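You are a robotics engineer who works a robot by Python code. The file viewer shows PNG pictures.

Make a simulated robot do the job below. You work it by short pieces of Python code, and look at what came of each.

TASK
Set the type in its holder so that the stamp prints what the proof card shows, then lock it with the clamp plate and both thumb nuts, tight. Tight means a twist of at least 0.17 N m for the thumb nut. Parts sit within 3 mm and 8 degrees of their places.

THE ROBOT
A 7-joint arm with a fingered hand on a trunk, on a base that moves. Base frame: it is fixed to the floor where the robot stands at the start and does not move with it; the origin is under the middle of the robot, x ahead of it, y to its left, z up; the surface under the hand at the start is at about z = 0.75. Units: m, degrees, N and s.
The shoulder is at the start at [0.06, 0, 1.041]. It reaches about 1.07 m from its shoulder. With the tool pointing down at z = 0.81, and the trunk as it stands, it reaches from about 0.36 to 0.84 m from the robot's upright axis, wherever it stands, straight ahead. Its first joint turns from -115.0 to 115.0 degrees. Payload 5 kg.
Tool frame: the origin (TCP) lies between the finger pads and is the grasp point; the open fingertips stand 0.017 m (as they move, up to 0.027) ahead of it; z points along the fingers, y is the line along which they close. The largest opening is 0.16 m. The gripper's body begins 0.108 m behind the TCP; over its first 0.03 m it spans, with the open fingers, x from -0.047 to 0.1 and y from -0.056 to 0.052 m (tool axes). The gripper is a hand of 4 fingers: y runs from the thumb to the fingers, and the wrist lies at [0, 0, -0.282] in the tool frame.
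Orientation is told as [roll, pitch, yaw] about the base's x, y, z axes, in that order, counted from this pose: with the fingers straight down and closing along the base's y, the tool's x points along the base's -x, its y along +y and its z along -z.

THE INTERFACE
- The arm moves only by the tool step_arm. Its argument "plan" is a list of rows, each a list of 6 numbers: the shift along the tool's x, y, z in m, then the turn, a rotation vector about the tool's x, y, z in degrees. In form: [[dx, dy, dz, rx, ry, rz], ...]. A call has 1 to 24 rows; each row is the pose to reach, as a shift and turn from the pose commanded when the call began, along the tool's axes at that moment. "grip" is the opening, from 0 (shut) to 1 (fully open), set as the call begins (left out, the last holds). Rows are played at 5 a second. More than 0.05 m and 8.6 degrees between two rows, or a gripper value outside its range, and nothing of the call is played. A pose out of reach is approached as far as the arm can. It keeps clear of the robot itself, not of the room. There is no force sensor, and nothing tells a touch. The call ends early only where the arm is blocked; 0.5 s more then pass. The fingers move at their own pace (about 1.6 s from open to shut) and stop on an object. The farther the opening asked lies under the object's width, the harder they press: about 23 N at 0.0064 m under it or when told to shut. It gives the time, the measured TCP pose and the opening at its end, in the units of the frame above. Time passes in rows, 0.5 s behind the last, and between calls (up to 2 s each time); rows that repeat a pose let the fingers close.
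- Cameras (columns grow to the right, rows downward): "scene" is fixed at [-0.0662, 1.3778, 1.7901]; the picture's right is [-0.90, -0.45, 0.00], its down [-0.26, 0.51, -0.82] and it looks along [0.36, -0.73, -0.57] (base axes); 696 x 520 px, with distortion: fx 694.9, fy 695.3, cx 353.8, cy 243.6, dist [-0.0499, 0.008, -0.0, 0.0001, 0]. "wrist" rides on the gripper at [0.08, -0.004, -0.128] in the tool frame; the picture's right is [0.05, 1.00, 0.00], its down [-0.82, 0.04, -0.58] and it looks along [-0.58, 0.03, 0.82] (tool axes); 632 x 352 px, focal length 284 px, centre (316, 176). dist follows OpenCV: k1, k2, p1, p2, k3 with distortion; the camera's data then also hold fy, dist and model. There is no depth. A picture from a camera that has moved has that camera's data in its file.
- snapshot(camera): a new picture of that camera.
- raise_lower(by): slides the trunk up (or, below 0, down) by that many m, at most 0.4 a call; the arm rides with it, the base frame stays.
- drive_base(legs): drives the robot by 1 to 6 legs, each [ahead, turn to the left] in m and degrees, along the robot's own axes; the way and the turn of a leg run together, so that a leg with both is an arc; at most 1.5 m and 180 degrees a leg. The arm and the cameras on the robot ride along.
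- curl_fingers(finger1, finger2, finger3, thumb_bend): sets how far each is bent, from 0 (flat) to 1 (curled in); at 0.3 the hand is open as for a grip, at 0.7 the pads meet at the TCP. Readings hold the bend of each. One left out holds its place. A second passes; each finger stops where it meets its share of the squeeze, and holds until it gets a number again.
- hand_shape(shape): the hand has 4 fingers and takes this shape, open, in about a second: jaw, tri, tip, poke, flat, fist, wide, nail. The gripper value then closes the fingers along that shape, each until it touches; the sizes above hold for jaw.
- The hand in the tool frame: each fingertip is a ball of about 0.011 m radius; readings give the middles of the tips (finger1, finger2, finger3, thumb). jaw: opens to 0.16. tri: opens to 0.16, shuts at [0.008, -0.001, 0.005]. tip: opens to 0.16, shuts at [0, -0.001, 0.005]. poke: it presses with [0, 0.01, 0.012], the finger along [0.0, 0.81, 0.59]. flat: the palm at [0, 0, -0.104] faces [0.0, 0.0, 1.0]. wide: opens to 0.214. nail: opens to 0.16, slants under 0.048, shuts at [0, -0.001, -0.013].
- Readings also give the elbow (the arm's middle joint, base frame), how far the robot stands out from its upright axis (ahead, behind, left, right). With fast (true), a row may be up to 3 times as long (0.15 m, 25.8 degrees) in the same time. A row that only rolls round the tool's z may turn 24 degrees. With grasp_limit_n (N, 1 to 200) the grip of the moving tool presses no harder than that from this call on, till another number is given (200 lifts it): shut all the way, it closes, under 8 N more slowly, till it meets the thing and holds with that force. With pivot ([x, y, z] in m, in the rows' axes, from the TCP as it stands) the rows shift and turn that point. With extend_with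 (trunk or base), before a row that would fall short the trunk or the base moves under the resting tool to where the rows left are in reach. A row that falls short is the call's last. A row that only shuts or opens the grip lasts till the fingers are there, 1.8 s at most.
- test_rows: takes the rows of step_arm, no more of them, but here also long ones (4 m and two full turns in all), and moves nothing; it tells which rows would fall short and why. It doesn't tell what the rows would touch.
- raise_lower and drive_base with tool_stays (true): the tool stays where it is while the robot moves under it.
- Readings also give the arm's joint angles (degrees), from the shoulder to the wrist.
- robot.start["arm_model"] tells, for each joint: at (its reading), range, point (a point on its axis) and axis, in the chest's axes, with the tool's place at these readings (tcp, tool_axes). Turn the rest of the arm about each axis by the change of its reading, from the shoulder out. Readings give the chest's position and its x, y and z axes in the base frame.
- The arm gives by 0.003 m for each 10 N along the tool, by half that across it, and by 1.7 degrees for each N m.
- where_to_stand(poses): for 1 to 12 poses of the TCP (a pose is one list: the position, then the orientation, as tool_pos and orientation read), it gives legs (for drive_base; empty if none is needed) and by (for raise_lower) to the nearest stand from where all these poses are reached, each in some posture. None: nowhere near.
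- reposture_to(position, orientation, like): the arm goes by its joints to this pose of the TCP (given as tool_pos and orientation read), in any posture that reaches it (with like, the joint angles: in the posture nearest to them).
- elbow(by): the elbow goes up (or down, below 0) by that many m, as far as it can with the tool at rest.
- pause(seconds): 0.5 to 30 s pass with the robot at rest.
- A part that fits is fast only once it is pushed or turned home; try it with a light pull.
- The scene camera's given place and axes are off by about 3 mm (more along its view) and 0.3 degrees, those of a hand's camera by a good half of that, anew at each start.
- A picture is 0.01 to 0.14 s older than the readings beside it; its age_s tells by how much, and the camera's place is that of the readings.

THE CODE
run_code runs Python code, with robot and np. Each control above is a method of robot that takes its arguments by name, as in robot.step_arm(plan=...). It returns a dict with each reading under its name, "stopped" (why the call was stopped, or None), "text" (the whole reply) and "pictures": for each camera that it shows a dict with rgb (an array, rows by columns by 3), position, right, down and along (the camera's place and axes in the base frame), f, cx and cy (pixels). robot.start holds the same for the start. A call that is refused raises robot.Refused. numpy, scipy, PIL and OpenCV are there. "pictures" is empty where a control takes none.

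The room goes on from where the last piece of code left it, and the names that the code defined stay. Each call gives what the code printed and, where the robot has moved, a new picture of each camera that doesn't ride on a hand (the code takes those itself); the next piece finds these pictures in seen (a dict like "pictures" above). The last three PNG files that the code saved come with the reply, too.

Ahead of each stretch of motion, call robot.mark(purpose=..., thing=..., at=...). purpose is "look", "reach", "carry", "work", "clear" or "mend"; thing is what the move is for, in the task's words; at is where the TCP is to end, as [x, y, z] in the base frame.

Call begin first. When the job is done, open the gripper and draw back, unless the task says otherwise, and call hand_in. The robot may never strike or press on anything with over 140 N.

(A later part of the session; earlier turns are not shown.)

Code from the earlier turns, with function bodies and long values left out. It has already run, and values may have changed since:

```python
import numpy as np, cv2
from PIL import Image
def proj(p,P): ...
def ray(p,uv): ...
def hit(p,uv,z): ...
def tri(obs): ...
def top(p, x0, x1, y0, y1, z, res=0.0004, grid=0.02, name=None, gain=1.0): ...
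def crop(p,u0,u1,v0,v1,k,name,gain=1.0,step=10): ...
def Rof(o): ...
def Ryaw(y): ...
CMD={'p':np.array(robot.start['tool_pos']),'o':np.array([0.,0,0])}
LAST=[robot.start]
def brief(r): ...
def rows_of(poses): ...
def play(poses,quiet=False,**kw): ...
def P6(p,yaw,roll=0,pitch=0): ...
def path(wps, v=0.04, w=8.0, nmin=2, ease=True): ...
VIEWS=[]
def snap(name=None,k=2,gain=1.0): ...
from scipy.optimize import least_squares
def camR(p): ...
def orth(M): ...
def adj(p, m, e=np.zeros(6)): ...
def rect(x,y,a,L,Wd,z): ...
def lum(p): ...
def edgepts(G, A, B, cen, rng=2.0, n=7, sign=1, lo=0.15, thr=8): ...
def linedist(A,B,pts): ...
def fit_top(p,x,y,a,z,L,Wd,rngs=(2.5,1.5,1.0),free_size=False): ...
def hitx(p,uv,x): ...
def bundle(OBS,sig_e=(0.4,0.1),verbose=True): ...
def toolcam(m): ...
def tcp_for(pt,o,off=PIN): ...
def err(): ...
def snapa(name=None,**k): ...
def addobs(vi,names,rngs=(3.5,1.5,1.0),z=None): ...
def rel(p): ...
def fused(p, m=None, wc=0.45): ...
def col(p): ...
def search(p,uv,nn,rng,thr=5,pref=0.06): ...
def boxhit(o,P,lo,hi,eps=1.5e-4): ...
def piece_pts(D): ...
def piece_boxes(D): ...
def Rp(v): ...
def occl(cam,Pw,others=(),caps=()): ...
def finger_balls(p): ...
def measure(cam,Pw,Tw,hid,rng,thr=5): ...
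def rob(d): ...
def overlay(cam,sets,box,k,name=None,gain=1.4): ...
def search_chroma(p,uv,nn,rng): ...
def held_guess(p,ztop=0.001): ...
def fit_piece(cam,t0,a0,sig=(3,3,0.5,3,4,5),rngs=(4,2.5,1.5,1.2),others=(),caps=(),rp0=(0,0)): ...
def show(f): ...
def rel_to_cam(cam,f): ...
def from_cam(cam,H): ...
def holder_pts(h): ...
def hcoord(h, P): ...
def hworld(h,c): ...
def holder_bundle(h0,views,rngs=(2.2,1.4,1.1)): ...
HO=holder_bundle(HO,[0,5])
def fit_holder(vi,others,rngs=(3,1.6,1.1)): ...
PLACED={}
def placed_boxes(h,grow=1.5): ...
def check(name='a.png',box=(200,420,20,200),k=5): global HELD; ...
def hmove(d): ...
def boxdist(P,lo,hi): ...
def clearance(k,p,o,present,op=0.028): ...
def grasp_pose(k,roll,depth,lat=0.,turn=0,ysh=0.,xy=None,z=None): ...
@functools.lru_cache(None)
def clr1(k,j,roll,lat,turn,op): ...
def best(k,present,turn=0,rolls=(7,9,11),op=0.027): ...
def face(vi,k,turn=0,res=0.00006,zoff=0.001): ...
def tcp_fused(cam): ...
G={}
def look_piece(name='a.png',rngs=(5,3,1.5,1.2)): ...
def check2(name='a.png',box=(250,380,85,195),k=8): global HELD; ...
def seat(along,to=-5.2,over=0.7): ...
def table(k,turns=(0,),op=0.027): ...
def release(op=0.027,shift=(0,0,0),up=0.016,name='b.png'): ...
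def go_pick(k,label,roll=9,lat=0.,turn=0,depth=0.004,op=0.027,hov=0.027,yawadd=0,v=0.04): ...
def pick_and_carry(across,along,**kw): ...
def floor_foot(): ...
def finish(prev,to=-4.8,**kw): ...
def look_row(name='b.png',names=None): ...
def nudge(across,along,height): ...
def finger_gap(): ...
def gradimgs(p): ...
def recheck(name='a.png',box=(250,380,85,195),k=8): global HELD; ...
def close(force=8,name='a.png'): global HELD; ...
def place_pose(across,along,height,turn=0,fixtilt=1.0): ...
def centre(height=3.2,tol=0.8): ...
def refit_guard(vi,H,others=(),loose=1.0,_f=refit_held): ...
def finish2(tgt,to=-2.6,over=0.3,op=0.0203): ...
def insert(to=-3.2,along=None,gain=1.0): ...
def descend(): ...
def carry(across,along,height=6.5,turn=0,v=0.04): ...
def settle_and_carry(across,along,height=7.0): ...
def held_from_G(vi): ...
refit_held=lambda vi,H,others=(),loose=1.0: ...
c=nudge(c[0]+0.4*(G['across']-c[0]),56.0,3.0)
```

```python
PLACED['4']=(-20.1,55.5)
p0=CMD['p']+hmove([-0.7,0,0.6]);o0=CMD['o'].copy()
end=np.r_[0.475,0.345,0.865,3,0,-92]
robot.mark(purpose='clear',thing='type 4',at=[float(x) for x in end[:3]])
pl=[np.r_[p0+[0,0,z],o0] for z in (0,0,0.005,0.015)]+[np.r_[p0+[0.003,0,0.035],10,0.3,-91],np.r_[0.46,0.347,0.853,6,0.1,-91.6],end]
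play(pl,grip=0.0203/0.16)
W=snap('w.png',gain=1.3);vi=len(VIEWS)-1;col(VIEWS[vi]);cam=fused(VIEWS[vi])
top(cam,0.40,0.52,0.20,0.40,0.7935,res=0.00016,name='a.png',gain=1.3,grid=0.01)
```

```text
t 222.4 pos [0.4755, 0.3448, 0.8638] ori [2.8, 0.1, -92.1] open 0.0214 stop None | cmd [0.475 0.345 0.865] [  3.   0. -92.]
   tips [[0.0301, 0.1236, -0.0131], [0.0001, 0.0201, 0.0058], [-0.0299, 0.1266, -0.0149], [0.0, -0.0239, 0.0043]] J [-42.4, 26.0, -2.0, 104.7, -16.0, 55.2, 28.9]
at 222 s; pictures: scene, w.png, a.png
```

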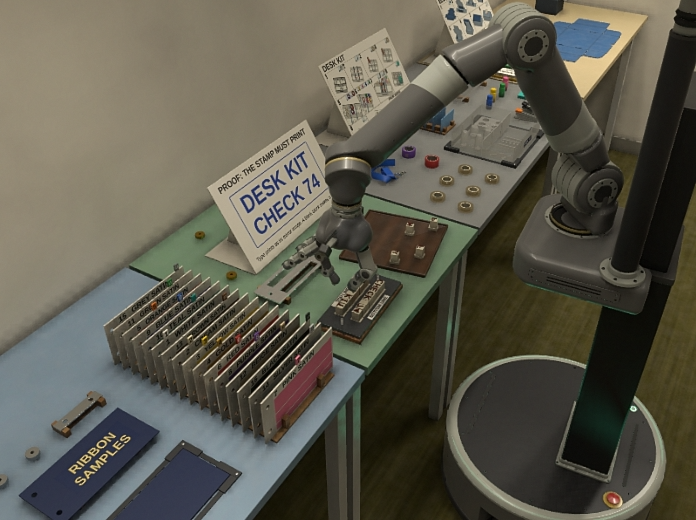

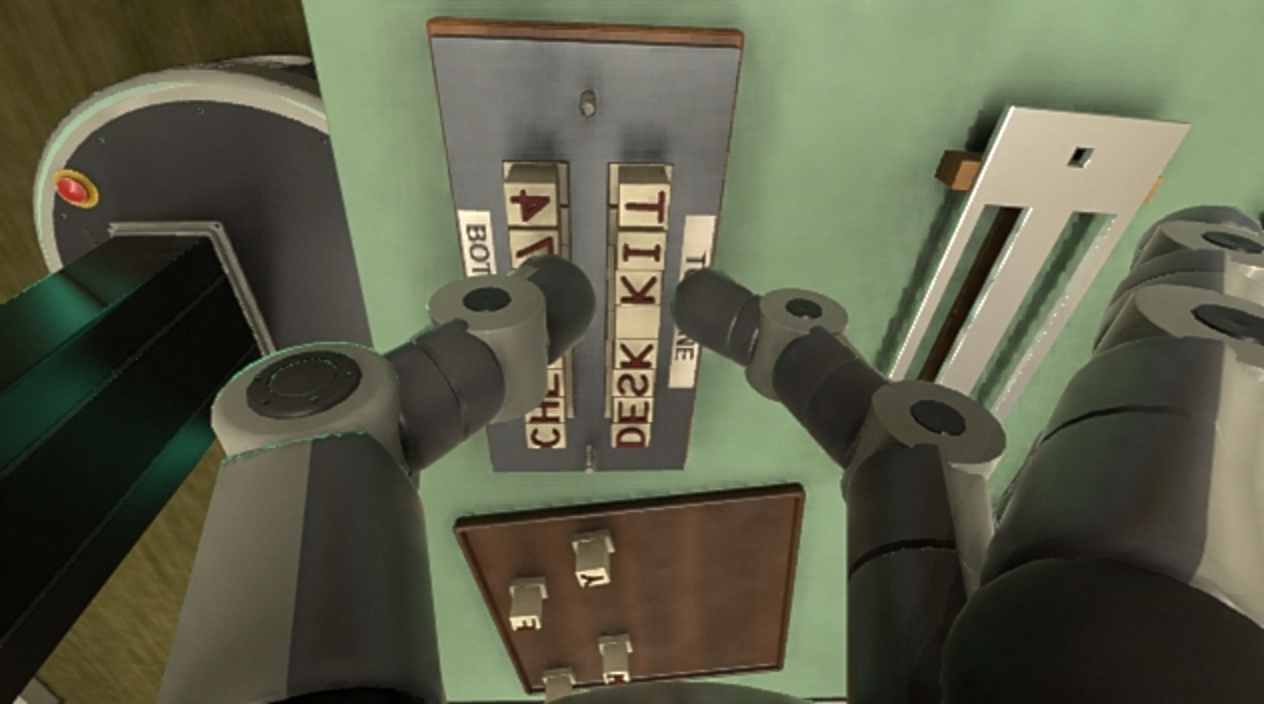

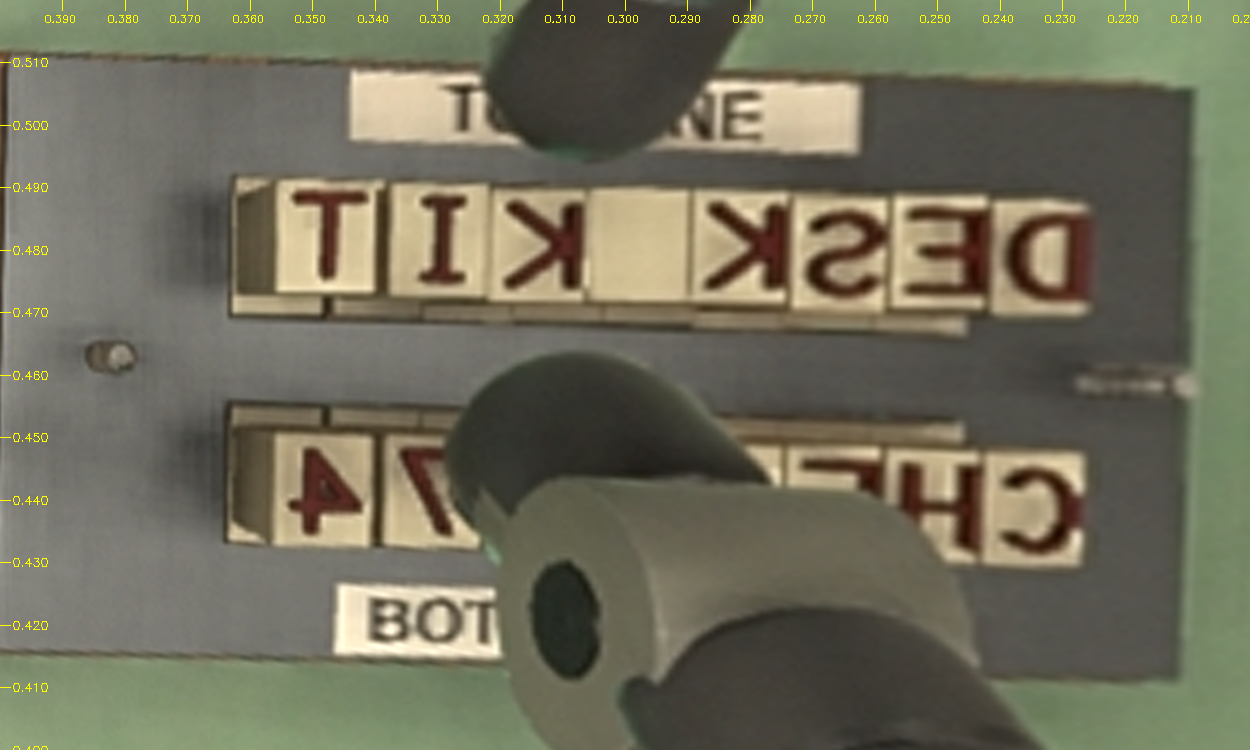

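```python
VT=len(VIEWS)-1
# plate: x,y,angle,z(top), L, W, window len, window width, pitch, hole pos, hole size
PL=np.array([652.3,271.,-4.2,771.,206.,76.,131.,19.5,40.,88.,7.])
def plate_local(d):
    L,Wd,WL,WW,PT,HP,HS=np.asarray(d)*1e-3;P=[];T=[];K=[]
    def seg(a,b,n,kind,lo=0.05):
        a=np.array(a);b=np.array(b)
        for f in np.linspace(lo,1-lo,n): P.append(a+(b-a)*f);T.append((b-a)/np.linalg.norm(b-a));K.append(kind)
    for s in (1,-1):
        seg([s*Wd/2,-L/2,0],[s*Wd/2,L/2,0],40,(s,0,0));seg([-Wd/2,s*L/2,0],[Wd/2,s*L/2,0],24,(0,s,0))
        for t in (1,-1):
            seg([s*PT/2+t*WW/2,-WL/2,0],[s*PT/2+t*WW/2,WL/2,0],30,(-t,0,1));seg([s*PT/2-WW/2,t*WL/2,0],[s*PT/2+WW/2,t*WL/2,0],8,(0,-t,1),0.15)
            seg([t*HS/2,s*HP-HS/2,0],[t*HS/2,s*HP+HS/2,0],4,(-t,0,2),0.25);seg([-HS/2,s*HP+t*HS/2,0],[HS/2,s*HP+t*HS/2,0],4,(0,-t,2),0.25)
    return np.array(P),np.array(T),np.array(K,float)
def idle_balls(p):
    Rt=Rof(p['ori']);out=[]
    for i in (0,2):
        tip=p['tips'][i];base=np.array([tip[0],0.04,-0.105])
        for f in np.linspace(0,1,10): out.append((p['tool_pos']+Rt@(tip+(base-tip)*f),0.017 if f>0 else 0.013))
    return out
def plate_world(x): 
    P,T,K=plate_local(x[4:11]);R=Rp([0,0,x[2]]);return np.array([x[0],x[1],x[3]])*1e-3+P@R.T,T@R.T,K[:,:2]@R[:2,:2].T,K
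pv=[0,VT,9,5,61,47];cams={}
for v in pv: col(VIEWS[v]);cams[v]=fused(VIEWS[v])
x=np.r_[PL,np.zeros(6*len(pv))]
for rng in (4,3,2,1.4,1.1):
    P,T,N,K=plate_world(x[:11]);M={}
    for i,v in enumerate(pv):
        c=adj(cams[v],np.zeros(6),x[11+6*i:17+6*i])
        facing=((c['position'][:2]-P[:,:2])*N).sum(1)>0.0   # side wall seen: edge is ambiguous
        M[v]=measure(c,P,T,occl(c,P,[],finger_balls(VIEWS[v])+idle_balls(VIEWS[v]))|facing,rng*(1 if v else 0.5),thr=7)
    def res(x):
        P=plate_world(x[:11])[0];out=[(x[:11]-PL)/4,x[11:]/np.tile([.5]*3+[.07]*3,len(pv))]
        for i,v in enumerate(pv):
            c=adj(cams[v],np.zeros(6),x[11+6*i:17+6*i]);out.append(0.5*rob(((proj(c,P)-M[v][0])*M[v][1]).sum(1)[M[v][2]]/(0.4 if rng<2 else 1.0)))
        return np.concatenate(out)
    r_=least_squares(res,x);x=r_.x
print(np.round(x[:11],2).tolist(),[int(M[v][2].sum()) for v in pv],np.round(np.sqrt(np.diag(np.linalg.inv(r_.jac.T@r_.jac)))[:11],2))
P=plate_world(x[:11])[0];PLf=x[:11].copy()
cs={v:adj(cams[v],np.zeros(6),x[11+6*i:17+6*i]) for i,v in enumerate(pv)}
overlay(cs[VT],[(proj(cs[VT],P),(0,0,255)),(proj(cs[VT],P)[M[VT][2]],(255,0,0))],(430,610,40,220),6,'a.png',gain=1.1)
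overlay(cs[0],[(proj(cs[0],P),(0,0,255)),(proj(cs[0],P)[M[0][2]],(255,0,0))],(230,370,115,190),9,'b.png',gain=1.1)
overlay(cs[9],[(proj(cs[9],P),(0,0,255)),(proj(cs[9],P)[M[9][2]],(255,0,0))],(0,150,70,260),5,'c.png',gain=1.0)
```

```text
[651.23, 270.94, -4.6, 771.35, 207.48, 75.86, 133.01, 20.07, 39.88, 88.33, 7.06] [164, 73, 45, 28, 23, 54] [0.42 0.31 0.11 0.54 0.42 0.75 0.54 0.6  0.2  0.31 0.57]
at 222 s; pictures: a.png, b.png, c.png
```

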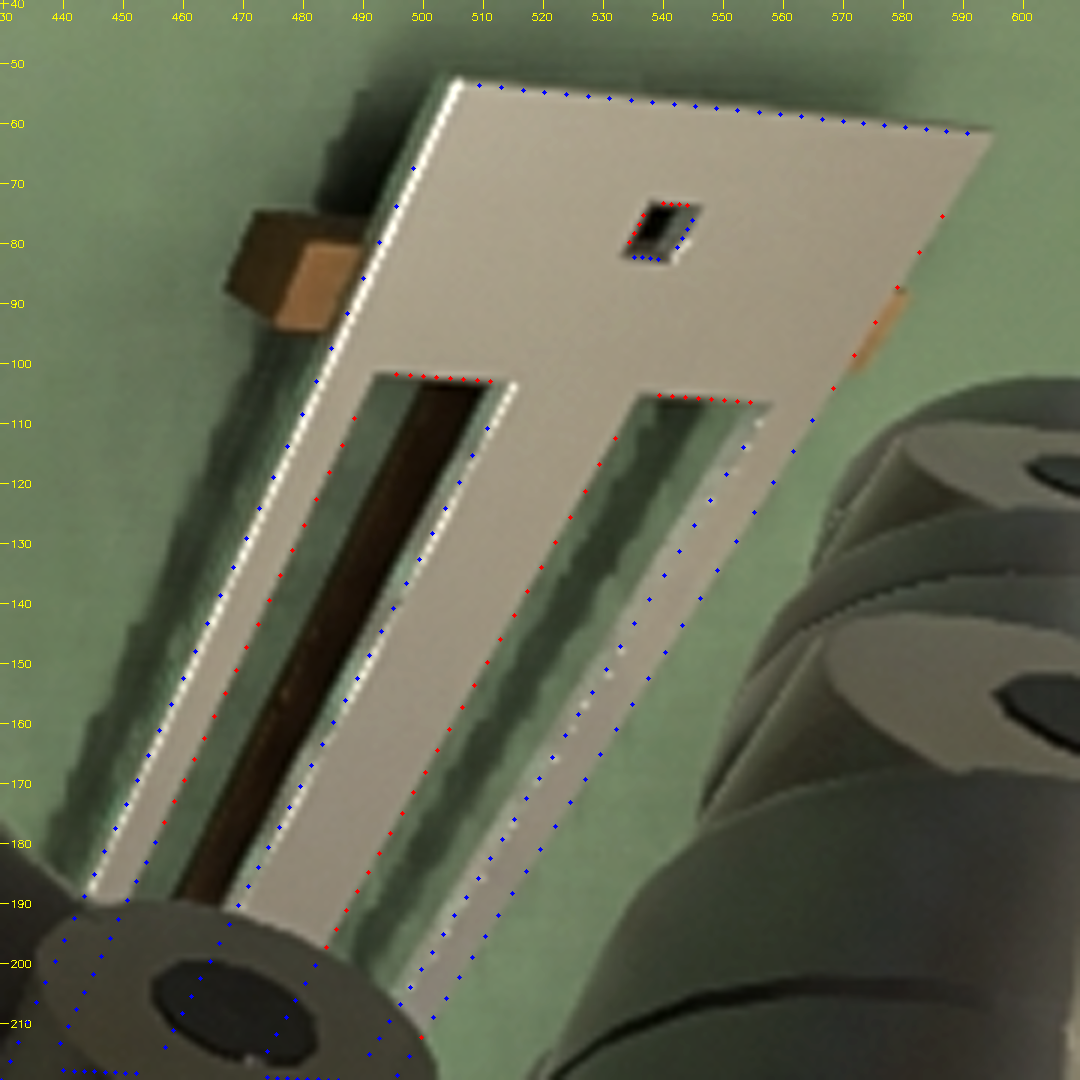

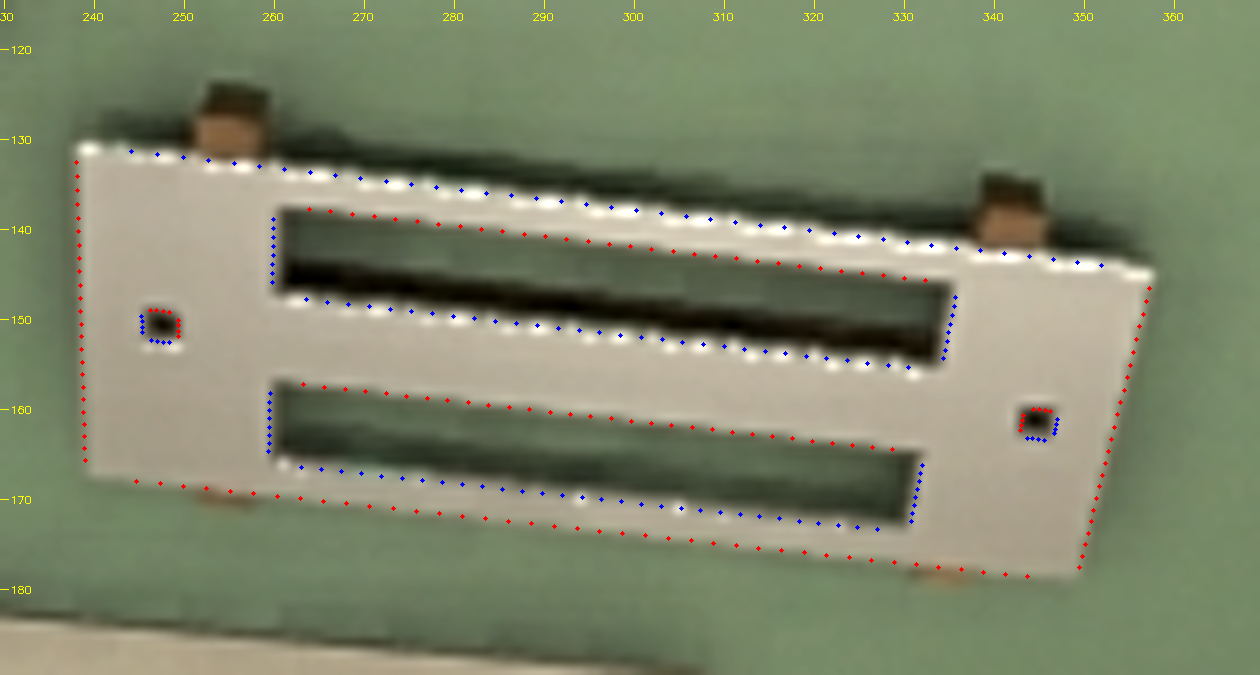

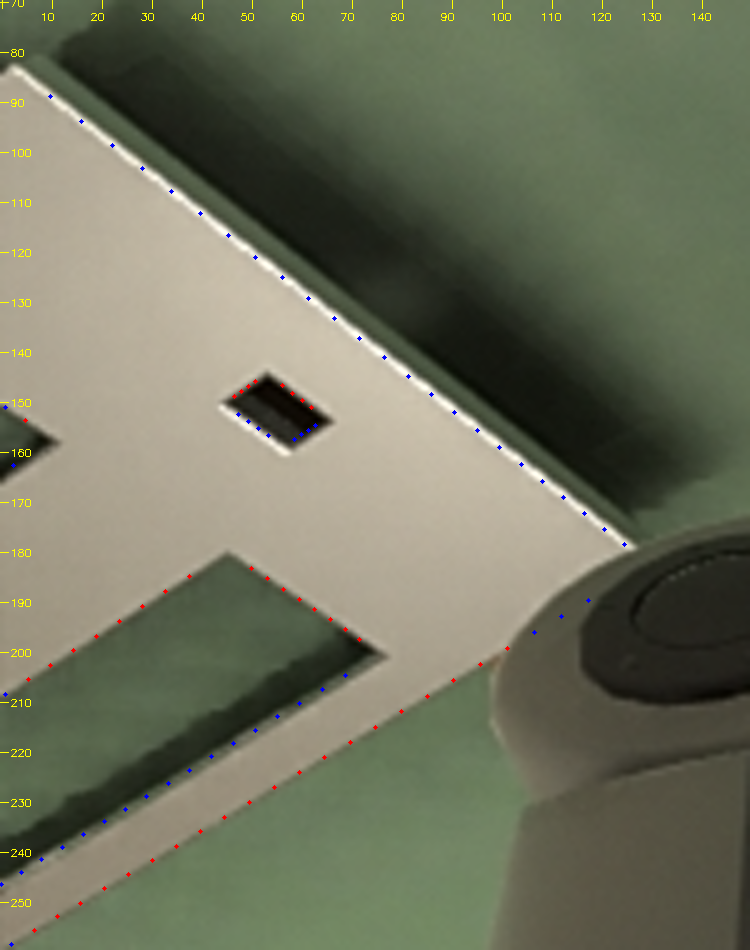

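```python
p=snap('w.png',gain=1.3)
s=robot.snapshot(camera='scene')['pictures']['scene'];S1=s
Image.fromarray(s['rgb']).resize((1392,1040),Image.BICUBIC).save('s.png')
c=fused(p)
top(c,0.38,0.82,0.12,0.48,0.771,res=0.0005,name='t.png',gain=1.3);
```

```text
at 222 s; pictures: w.png, s.png, t.png
```

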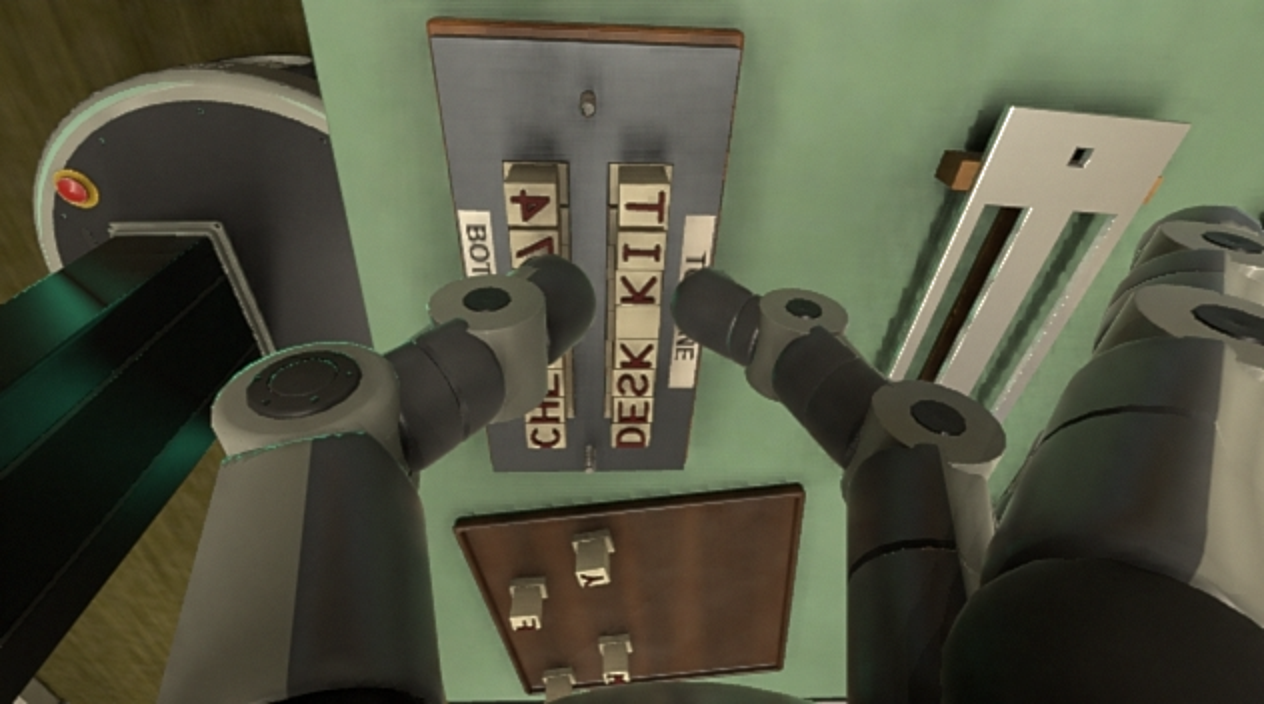

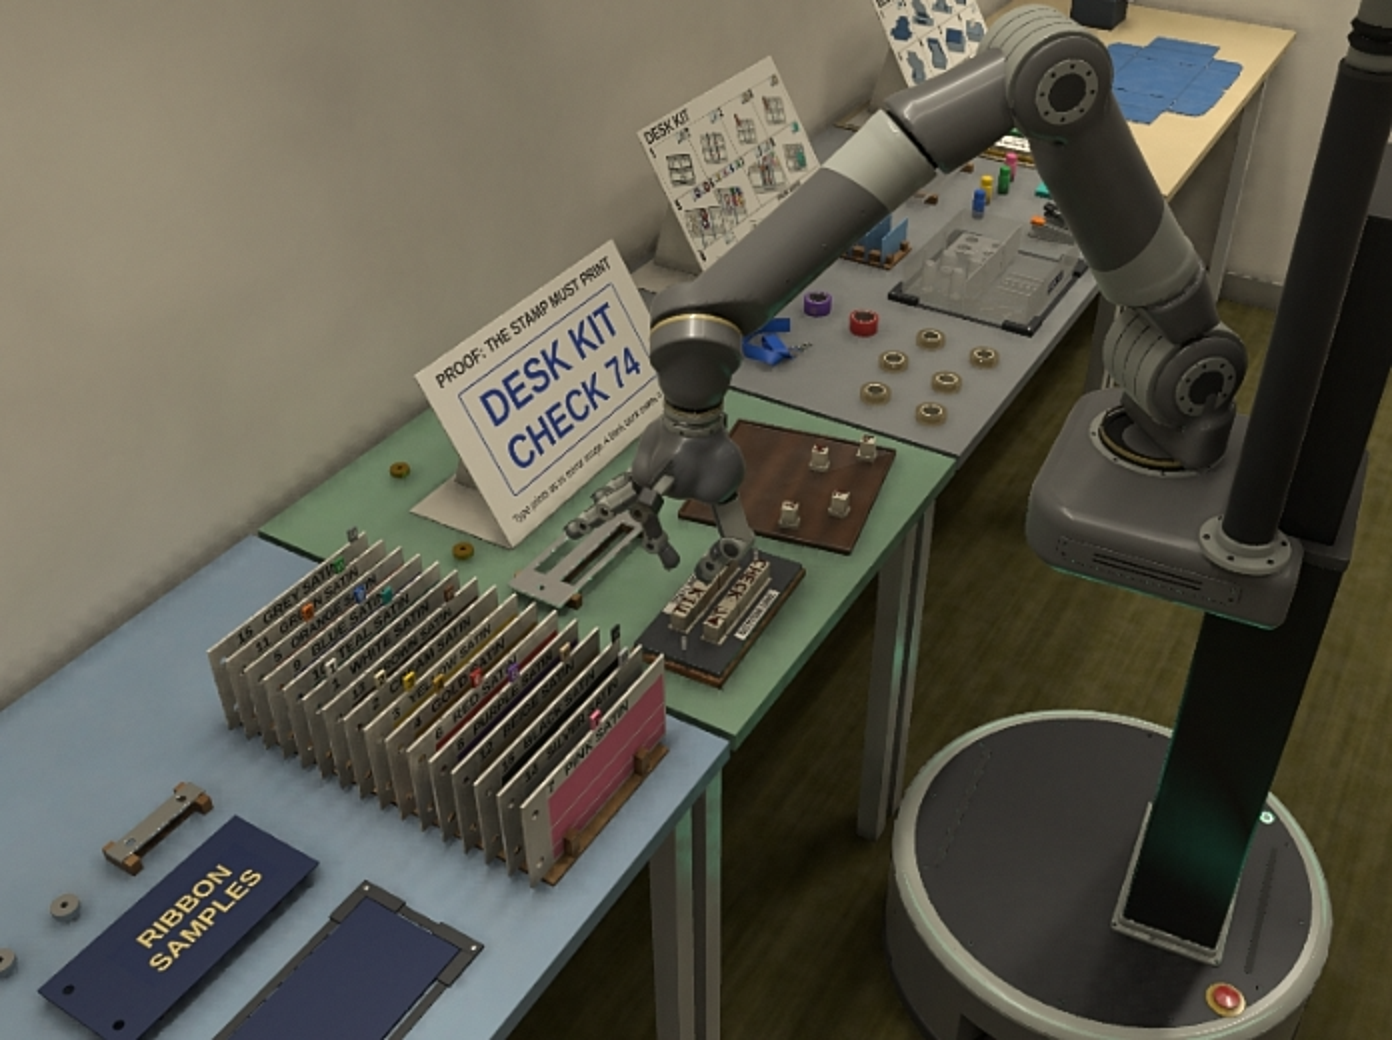

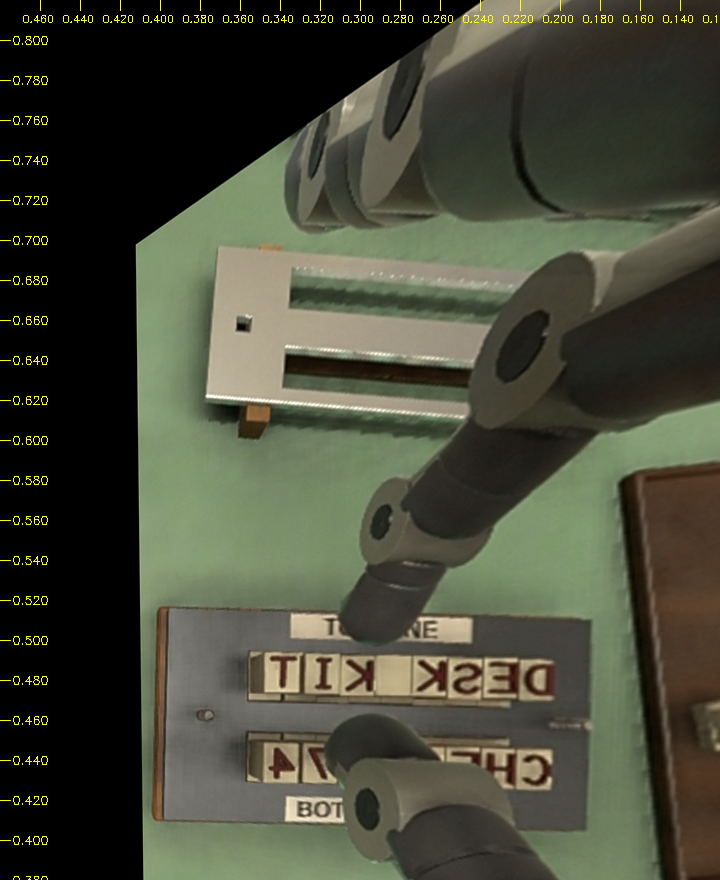

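```python
p=VIEWS[-1];c=fused(p)
crop(p,270,320,30,75,16,'a.png',gain=1.4,step=5)
crop(p,270,320,205,250,16,'b.png',gain=1.4,step=5)
crop(S1,180,260,220,290,12,'c.png',gain=1.5)
print(hcoord(HO,hit(c,[293.5,54],0.7715)),hcoord(HO,hit(c,[294.5,223],0.7715)))
print(robot.start.keys())
print(robot.start['text'][:3000])
```

```text
[ 0.75354435 84.17531149  0.        ] [  0.75320491 -86.88764755   0.        ]
dict_keys(['stopped', 'text', 't', 'tool_pos', 'orientation', 'opening', 'shape', 'bend', 'fingertips', 'joint angles', 'elbow', 'trunk travel left (down, up)', 'robot x, y, heading', 'stands out', 'chest position', 'chest axes', 'pictures', 'arm_model'])
t: 0.0
tool_pos: [0.4586, 0.2941, 1.0806]
orientation: [0.0, 0.0, 0.0]
opening: 0.16
shape: jaw
bend: [0.3, 0.3, 0.3, 0.3]
fingertips: [[0.0296, 0.0902, 0.0073], [0.0, 0.0901, 0.0074], [-0.0299, 0.09, 0.0063], [0.0001, -0.0914, 0.0037]]
joint angles: [-19.5, 10.2, 19.5, 93.9, -30.5, 91.2, -77.6]
elbow: [0.1522, 0.0464, 1.4165]
trunk travel left (down, up): [-0.65, 0.34]
robot x, y, heading: [0.0004, -0.0013, 0.1]
stands out: [0.512, 0.302, 0.397, 0.345]
chest position: [-0.0005, -0.0011, 1.0406]
chest axes: [[1.0, 0.0, 0.0], [0.0, 1.0, -0.0001], [0.0, 0.0001, 1.0]]
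at 222 s; pictures: a.png, b.png, c.png
```

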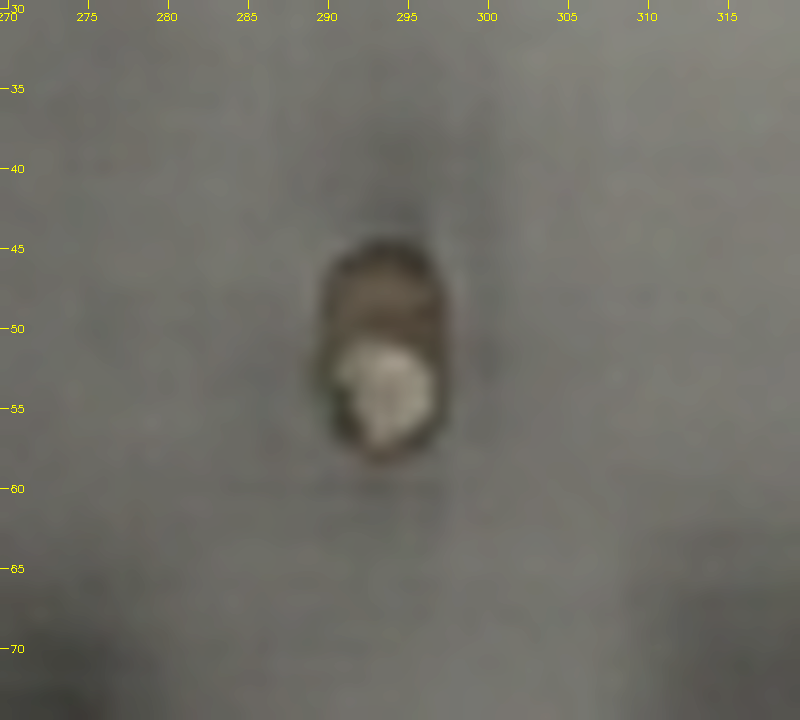

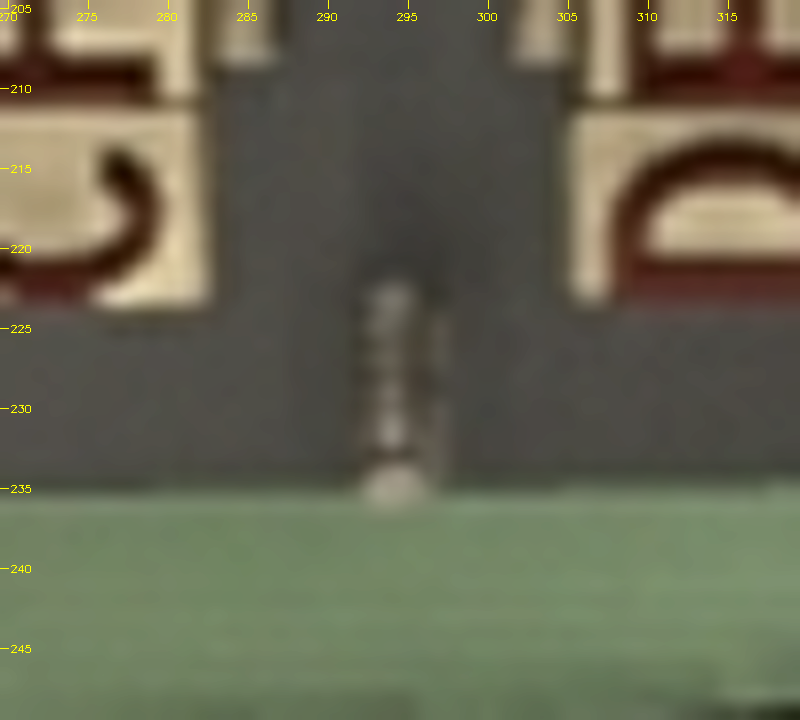

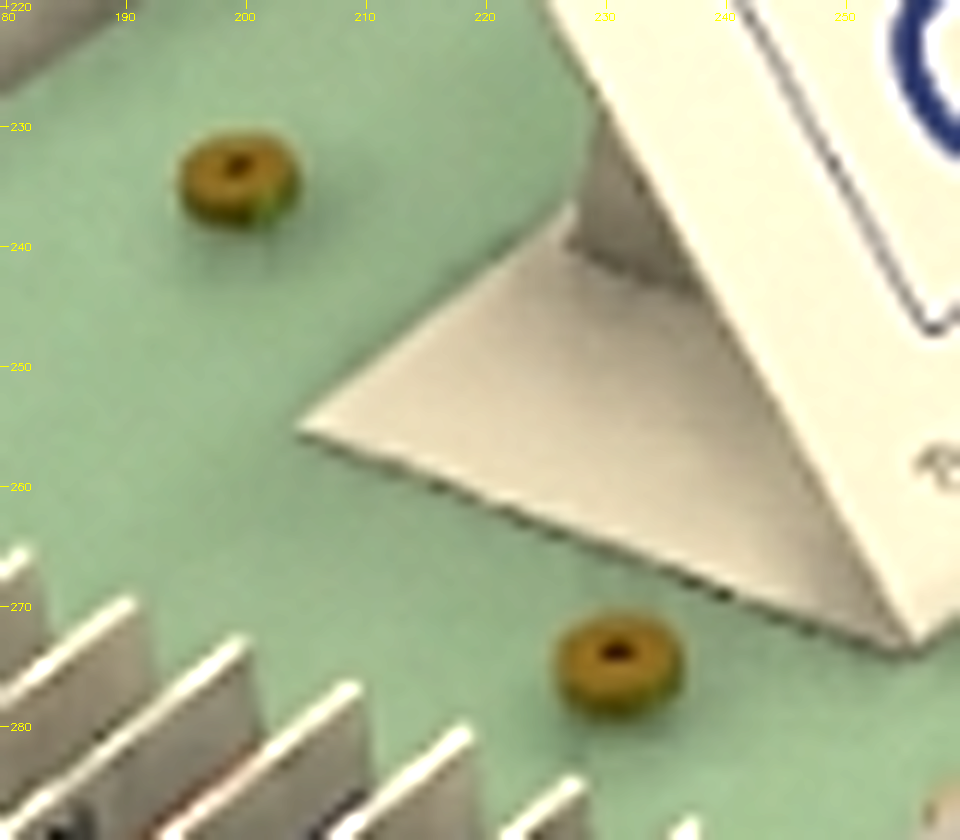

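```python
for h in (0,12,14,16,18,20):
    print(h,hcoord(HO,hit(c,[293.6,54],0.7715+h*1e-3)).round(1),hcoord(HO,hit(c,[294.2,234.3],0.7715+h*1e-3)).round(1))
print(hcoord(HO,hit(c,[293.4,48.3],0.7715)),hcoord(HO,hit(c,[294.5,224],0.7715)))
print(c['position'])
for i,v in enumerate(VIEWS):
    if i<6 or v['tool_pos'][2]>0.9: print(i,v['tool_pos'],v['ori'])
W0=robot.start['pictures']['wrist']
Image.fromarray(np.clip(W0['rgb']*1.3,0,255).astype(np.uint8)).resize((1264,704),Image.BICUBIC).save('a.png')
for uv in [(255.5,274.3),(204.5,255),(227,237)]: print(uv,hit(S1,uv,0.753))
print(hit(S1,(199.3,233.5),0.762),hit(S1,(231,274),0.762))
```

```text
0 [ 0.8 84.2  0. ] [   0.3 -104.4    0. ]
12 [ 1.  86.8 12. ] [  0.5 -91.4  12. ]
14 [ 1.  87.3 14. ] [  0.6 -89.3  14. ]
16 [ 1.  87.7 16. ] [  0.6 -87.1  16. ]
18 [ 1.1 88.2 18. ] [  0.6 -85.   18. ]
20 [ 1.1 88.6 20. ] [  0.6 -82.8  20. ]
[ 0.70611034 88.02639668  0.        ] [  0.74683998 -88.39132775   0.        ]
[0.466581   0.42440542 0.99137903]
0 [0.4586 0.2941 1.0806] [0. 0. 0.]
1 [0.4811 0.1006 0.9298] [ -0.2   0.  -89.9]
2 [ 0.5373 -0.0589  0.8326] [0.  0.1 8.6]
3 [ 0.538  -0.0601  0.7859] [3.5 0.  8.8]
4 [ 0.5377 -0.0599  0.7862] [3.5 0.  8.7]
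5 [0.4789 0.2386 0.8204] [  3.5  -0.1 -91.2]
(255.5, 274.3) [0.74953554 0.27892387 0.753     ]
(204.5, 255) [0.91007031 0.26922056 0.753     ]
(227, 237) [0.90544464 0.17668511 0.753     ]
[0.97208939 0.20627498 0.762     ] [0.79645429 0.31408797 0.762     ]
at 222 s; pictures: a.png
```

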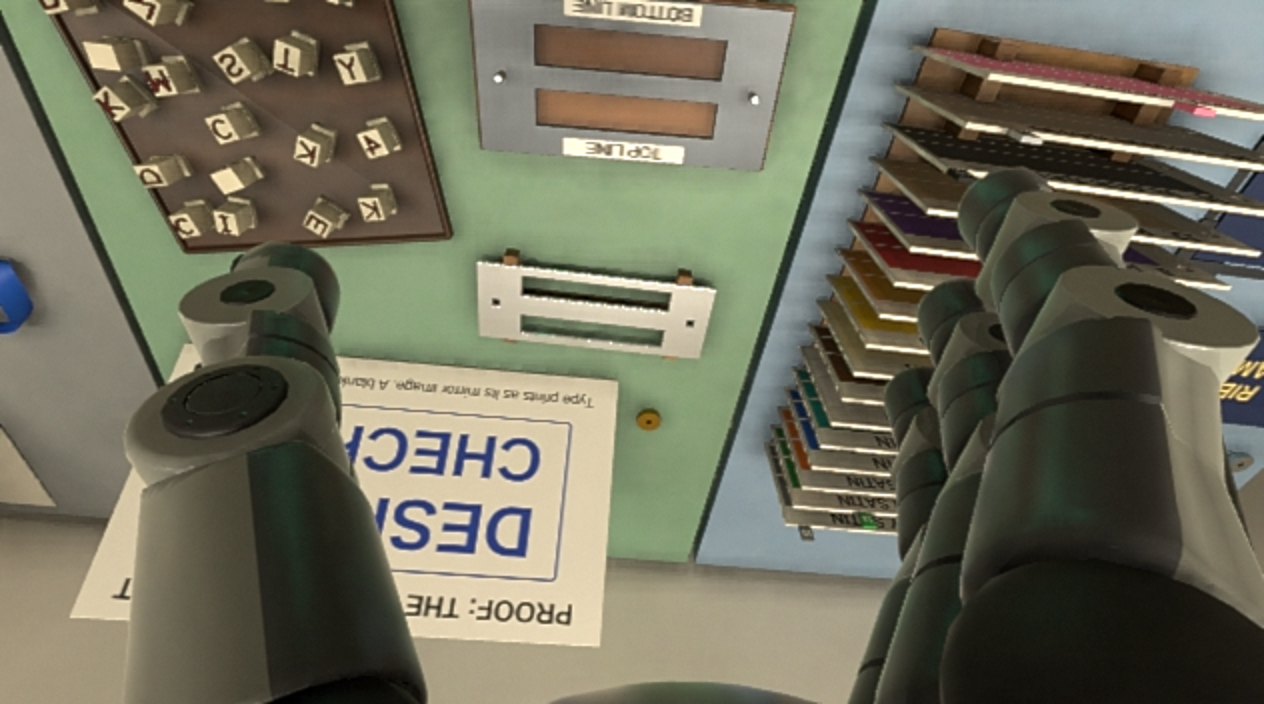

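```python
cw=fused(VIEWS[0]);print(hit(cw,(309,190),0.753),hit(cw,(169,178.5),0.753))
Rpl=Rp([0,0,PLf[2]]);G=np.array([PLf[0],PLf[1],0])*1e-3+Rpl@[0,0.008,0]
print(G)
robot.mark(purpose='reach',thing='clamp plate',at=[float(G[0]),float(G[1]),0.777])
r=robot.hand_shape(shape='jaw');LAST[0]=r
r=play(path([[0.58,0.305,0.858,2,0,-93.5],[G[0],G[1],0.812,1,0,-94.6]]),grip=0.61)
print(r['fingertips'])
p=snap('w.png',gain=1.3)
```

```text
[0.74014611 0.29620799 0.753     ] [0.72510256 0.01874258 0.753     ]
[0.65187222 0.27891189 0.        ]
t 225.2 pos [0.6512, 0.2781, 0.8107] ori [1.0, 0.0, -94.7] open 0.0975 stop None | cmd [0.6519 0.2789 0.812 ] [  1.    0.  -94.6]
   tips [[0.0299, 0.0594, 0.0068], [-0.0004, 0.0578, 0.0056], [-0.0302, 0.059, 0.006], [-0.0001, -0.0619, 0.0038]] J [-27.5, 45.5, -3.1, 79.1, -15.4, 64.0, 11.6]
[[0.0299, 0.0594, 0.0068], [-0.0004, 0.0578, 0.0056], [-0.0302, 0.059, 0.006], [-0.0001, -0.0619, 0.0038]]
at 225 s; pictures: scene, w.png
```

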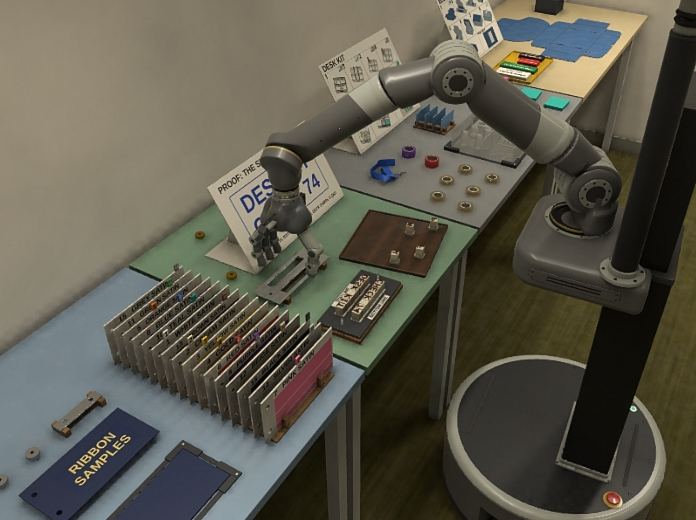

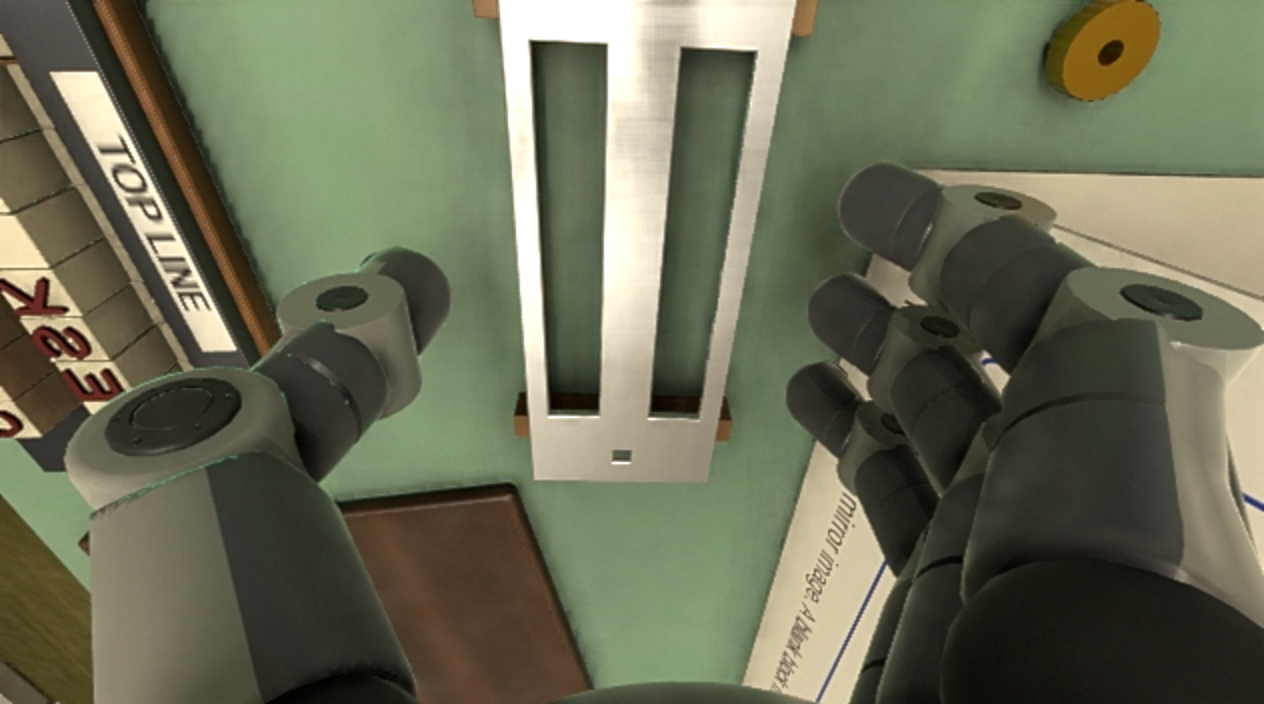

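```python
VP=len(VIEWS)-1;c=fused(VIEWS[VP])
P,T,N,K=plate_world(PLf)
overlay(c,[(proj(c,P),(255,0,0))],(220,430,0,260),4,'a.png',gain=1.0)
crop(c,510,590,0,60,12,'b.png',gain=1.5,step=5)
print(tcp_fused(c)[0])
```

```text
[0.65075945 0.2787093  0.81079812]
at 225 s; pictures: a.png, b.png
```

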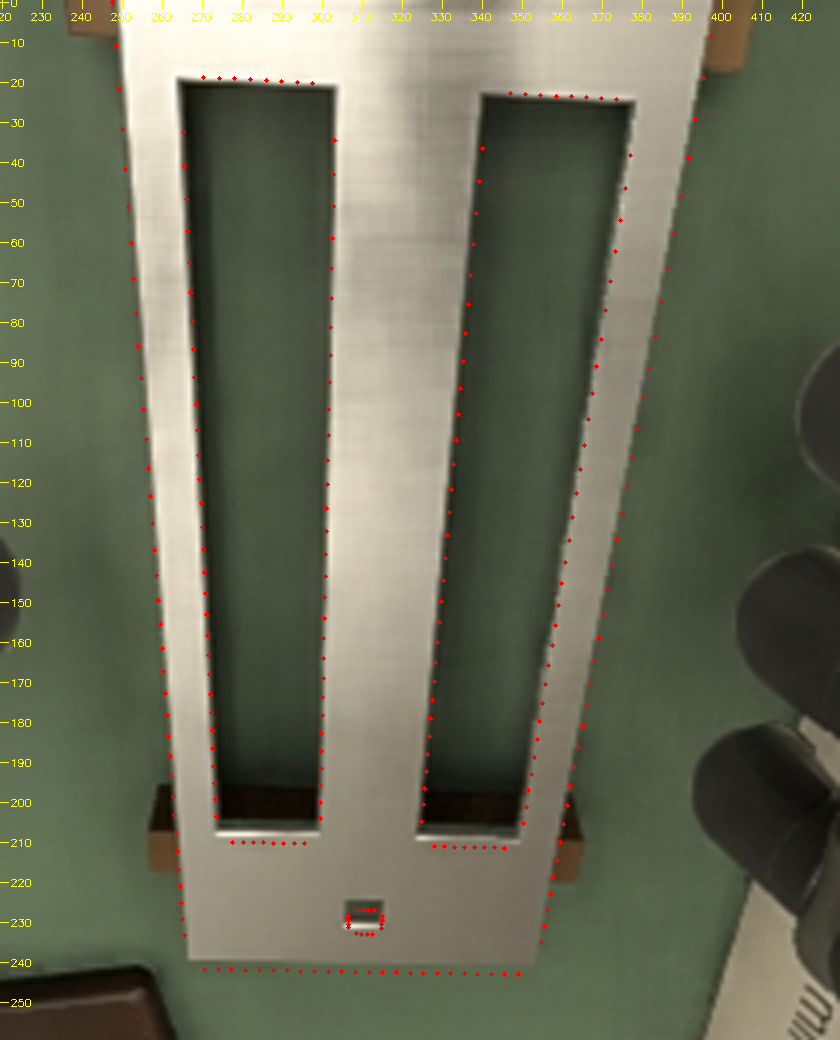

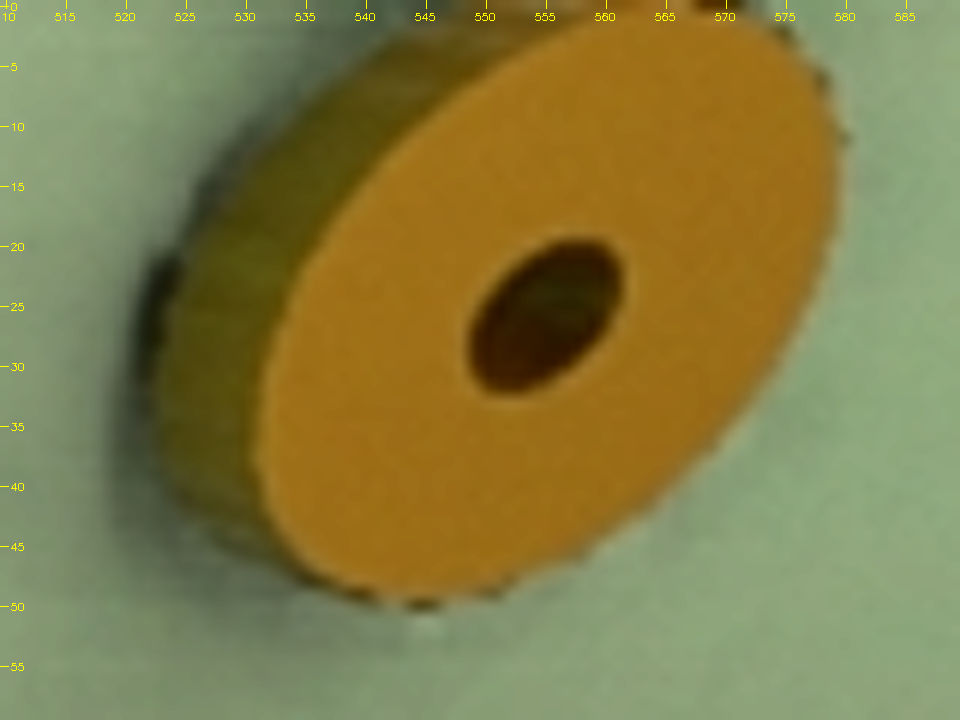

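```python
def plate_pts(x6,dims):
    P,T,K=plate_local(dims);R=Rp([x6[3],x6[4],x6[5]]);return np.asarray(x6[:3])*1e-3+P@R.T,T@R.T,K,R
def fit_plate(cam,x0,dims,caps=(),others=(),rngs=(4,2,1.2),sig=(5,5,3,0.3,0.3,3),freed=False):
    x=np.r_[x0,dims].astype(float);x00=x.copy()
    for rng in rngs:
        P,T,K,R=plate_pts(x[:6],x[6:])
        # edges whose wall faces the camera show two lines: leave those out unless the wall is seen edge-on
        Nw=np.c_[K[:,:2],np.zeros(len(K))]@R.T;dv=cam['position']-P;face=(Nw*dv).sum(1)/np.linalg.norm(dv,axis=1)
        uv=proj(cam,P);hid=occl(cam,P,others,caps)|(face>0.05)|(uv[:,1]<3)|(uv[:,1]>345)
        q,nn,ok=measure(cam,P,T,hid,rng)
        def res(y):
            P,_,_,_=plate_pts(y[:6],y[6:]);return np.r_[0.5*rob(((proj(cam,P)-q)*nn).sum(1)[ok]/(0.4 if rng<2 else 1.0)),(y[:6]-x00[:6])/sig,(y[6:]-x00[6:])/(0.4 if freed else 0.01)]
        x=least_squares(res,x).x
    P,_,_,_=plate_pts(x[:6],x[6:]);e=((proj(cam,P)-q)*nn).sum(1)[ok]
    return x,proj(cam,P)[ok],e
x,uv,e=fit_plate(c,[PLf[0],PLf[1],PLf[3],0,0,PLf[2]],PLf[4:11],freed=True);print(x.round(2),e.std(),len(e))
PD=x[6:].copy();PX=x[:6].copy()
overlay(c,[(uv,(255,0,0))],(220,430,0,260),4,'a.png',gain=1.0)
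for h in (8,10,12):
    z=0.752+h*1e-3
    ctr=hit(c,(555,25.7),z);pts=hit(c,np.array([(530.7,36),(545,49.6),(579.8,13),(566,38.2),(545,9.3),(535,22)]),z)
    hp=hit(c,np.array([(548.5,27),(552,32.4),(561.6,23),(558,19.2)]),z)
    bt=hit(c,np.array([(522.5,33),(524,22),(531,10.5),(525,43)]),0.752)
    print(h,ctr.round(4),np.linalg.norm(pts-ctr,axis=1).round(4),np.linalg.norm(hp-ctr,axis=1).round(4),np.linalg.norm((bt-ctr)[:,:2],axis=1).round(4))
print(tri([(c,(555,25.7)),(cw,(324.3,211))]) if True else '')
```

```text
[ 6.5115e+02  2.7026e+02  7.6813e+02 -0.0000e+00 -1.6000e-01 -4.6400e+00
  2.0746e+02  7.6050e+01  1.3293e+02  2.0210e+01  3.9750e+01  8.8220e+01
  7.2400e+00] 0.2640046054085519 182
8 [0.7895 0.3294 0.76  ] [0.0128 0.0127 0.0126 0.0118 0.0126 0.0126] [0.0035 0.0034 0.0034 0.0033] [0.0127 0.0133 0.0136 0.0131]
10 [0.7879 0.3297 0.762 ] [0.0127 0.0126 0.0125 0.0116 0.0125 0.0124] [0.0035 0.0034 0.0034 0.0032] [0.0114 0.0117 0.0121 0.0125]
12 [0.7864 0.33   0.764 ] [0.0125 0.0124 0.0123 0.0115 0.0123 0.0123] [0.0034 0.0034 0.0033 0.0032] [0.0102 0.0102 0.0106 0.012 ]
(array([0.78521238, 0.33027291, 0.76523206]), [array([-0.3, -0.1]), array([-0. ,  0.1])])
at 225 s; pictures: a.png
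```

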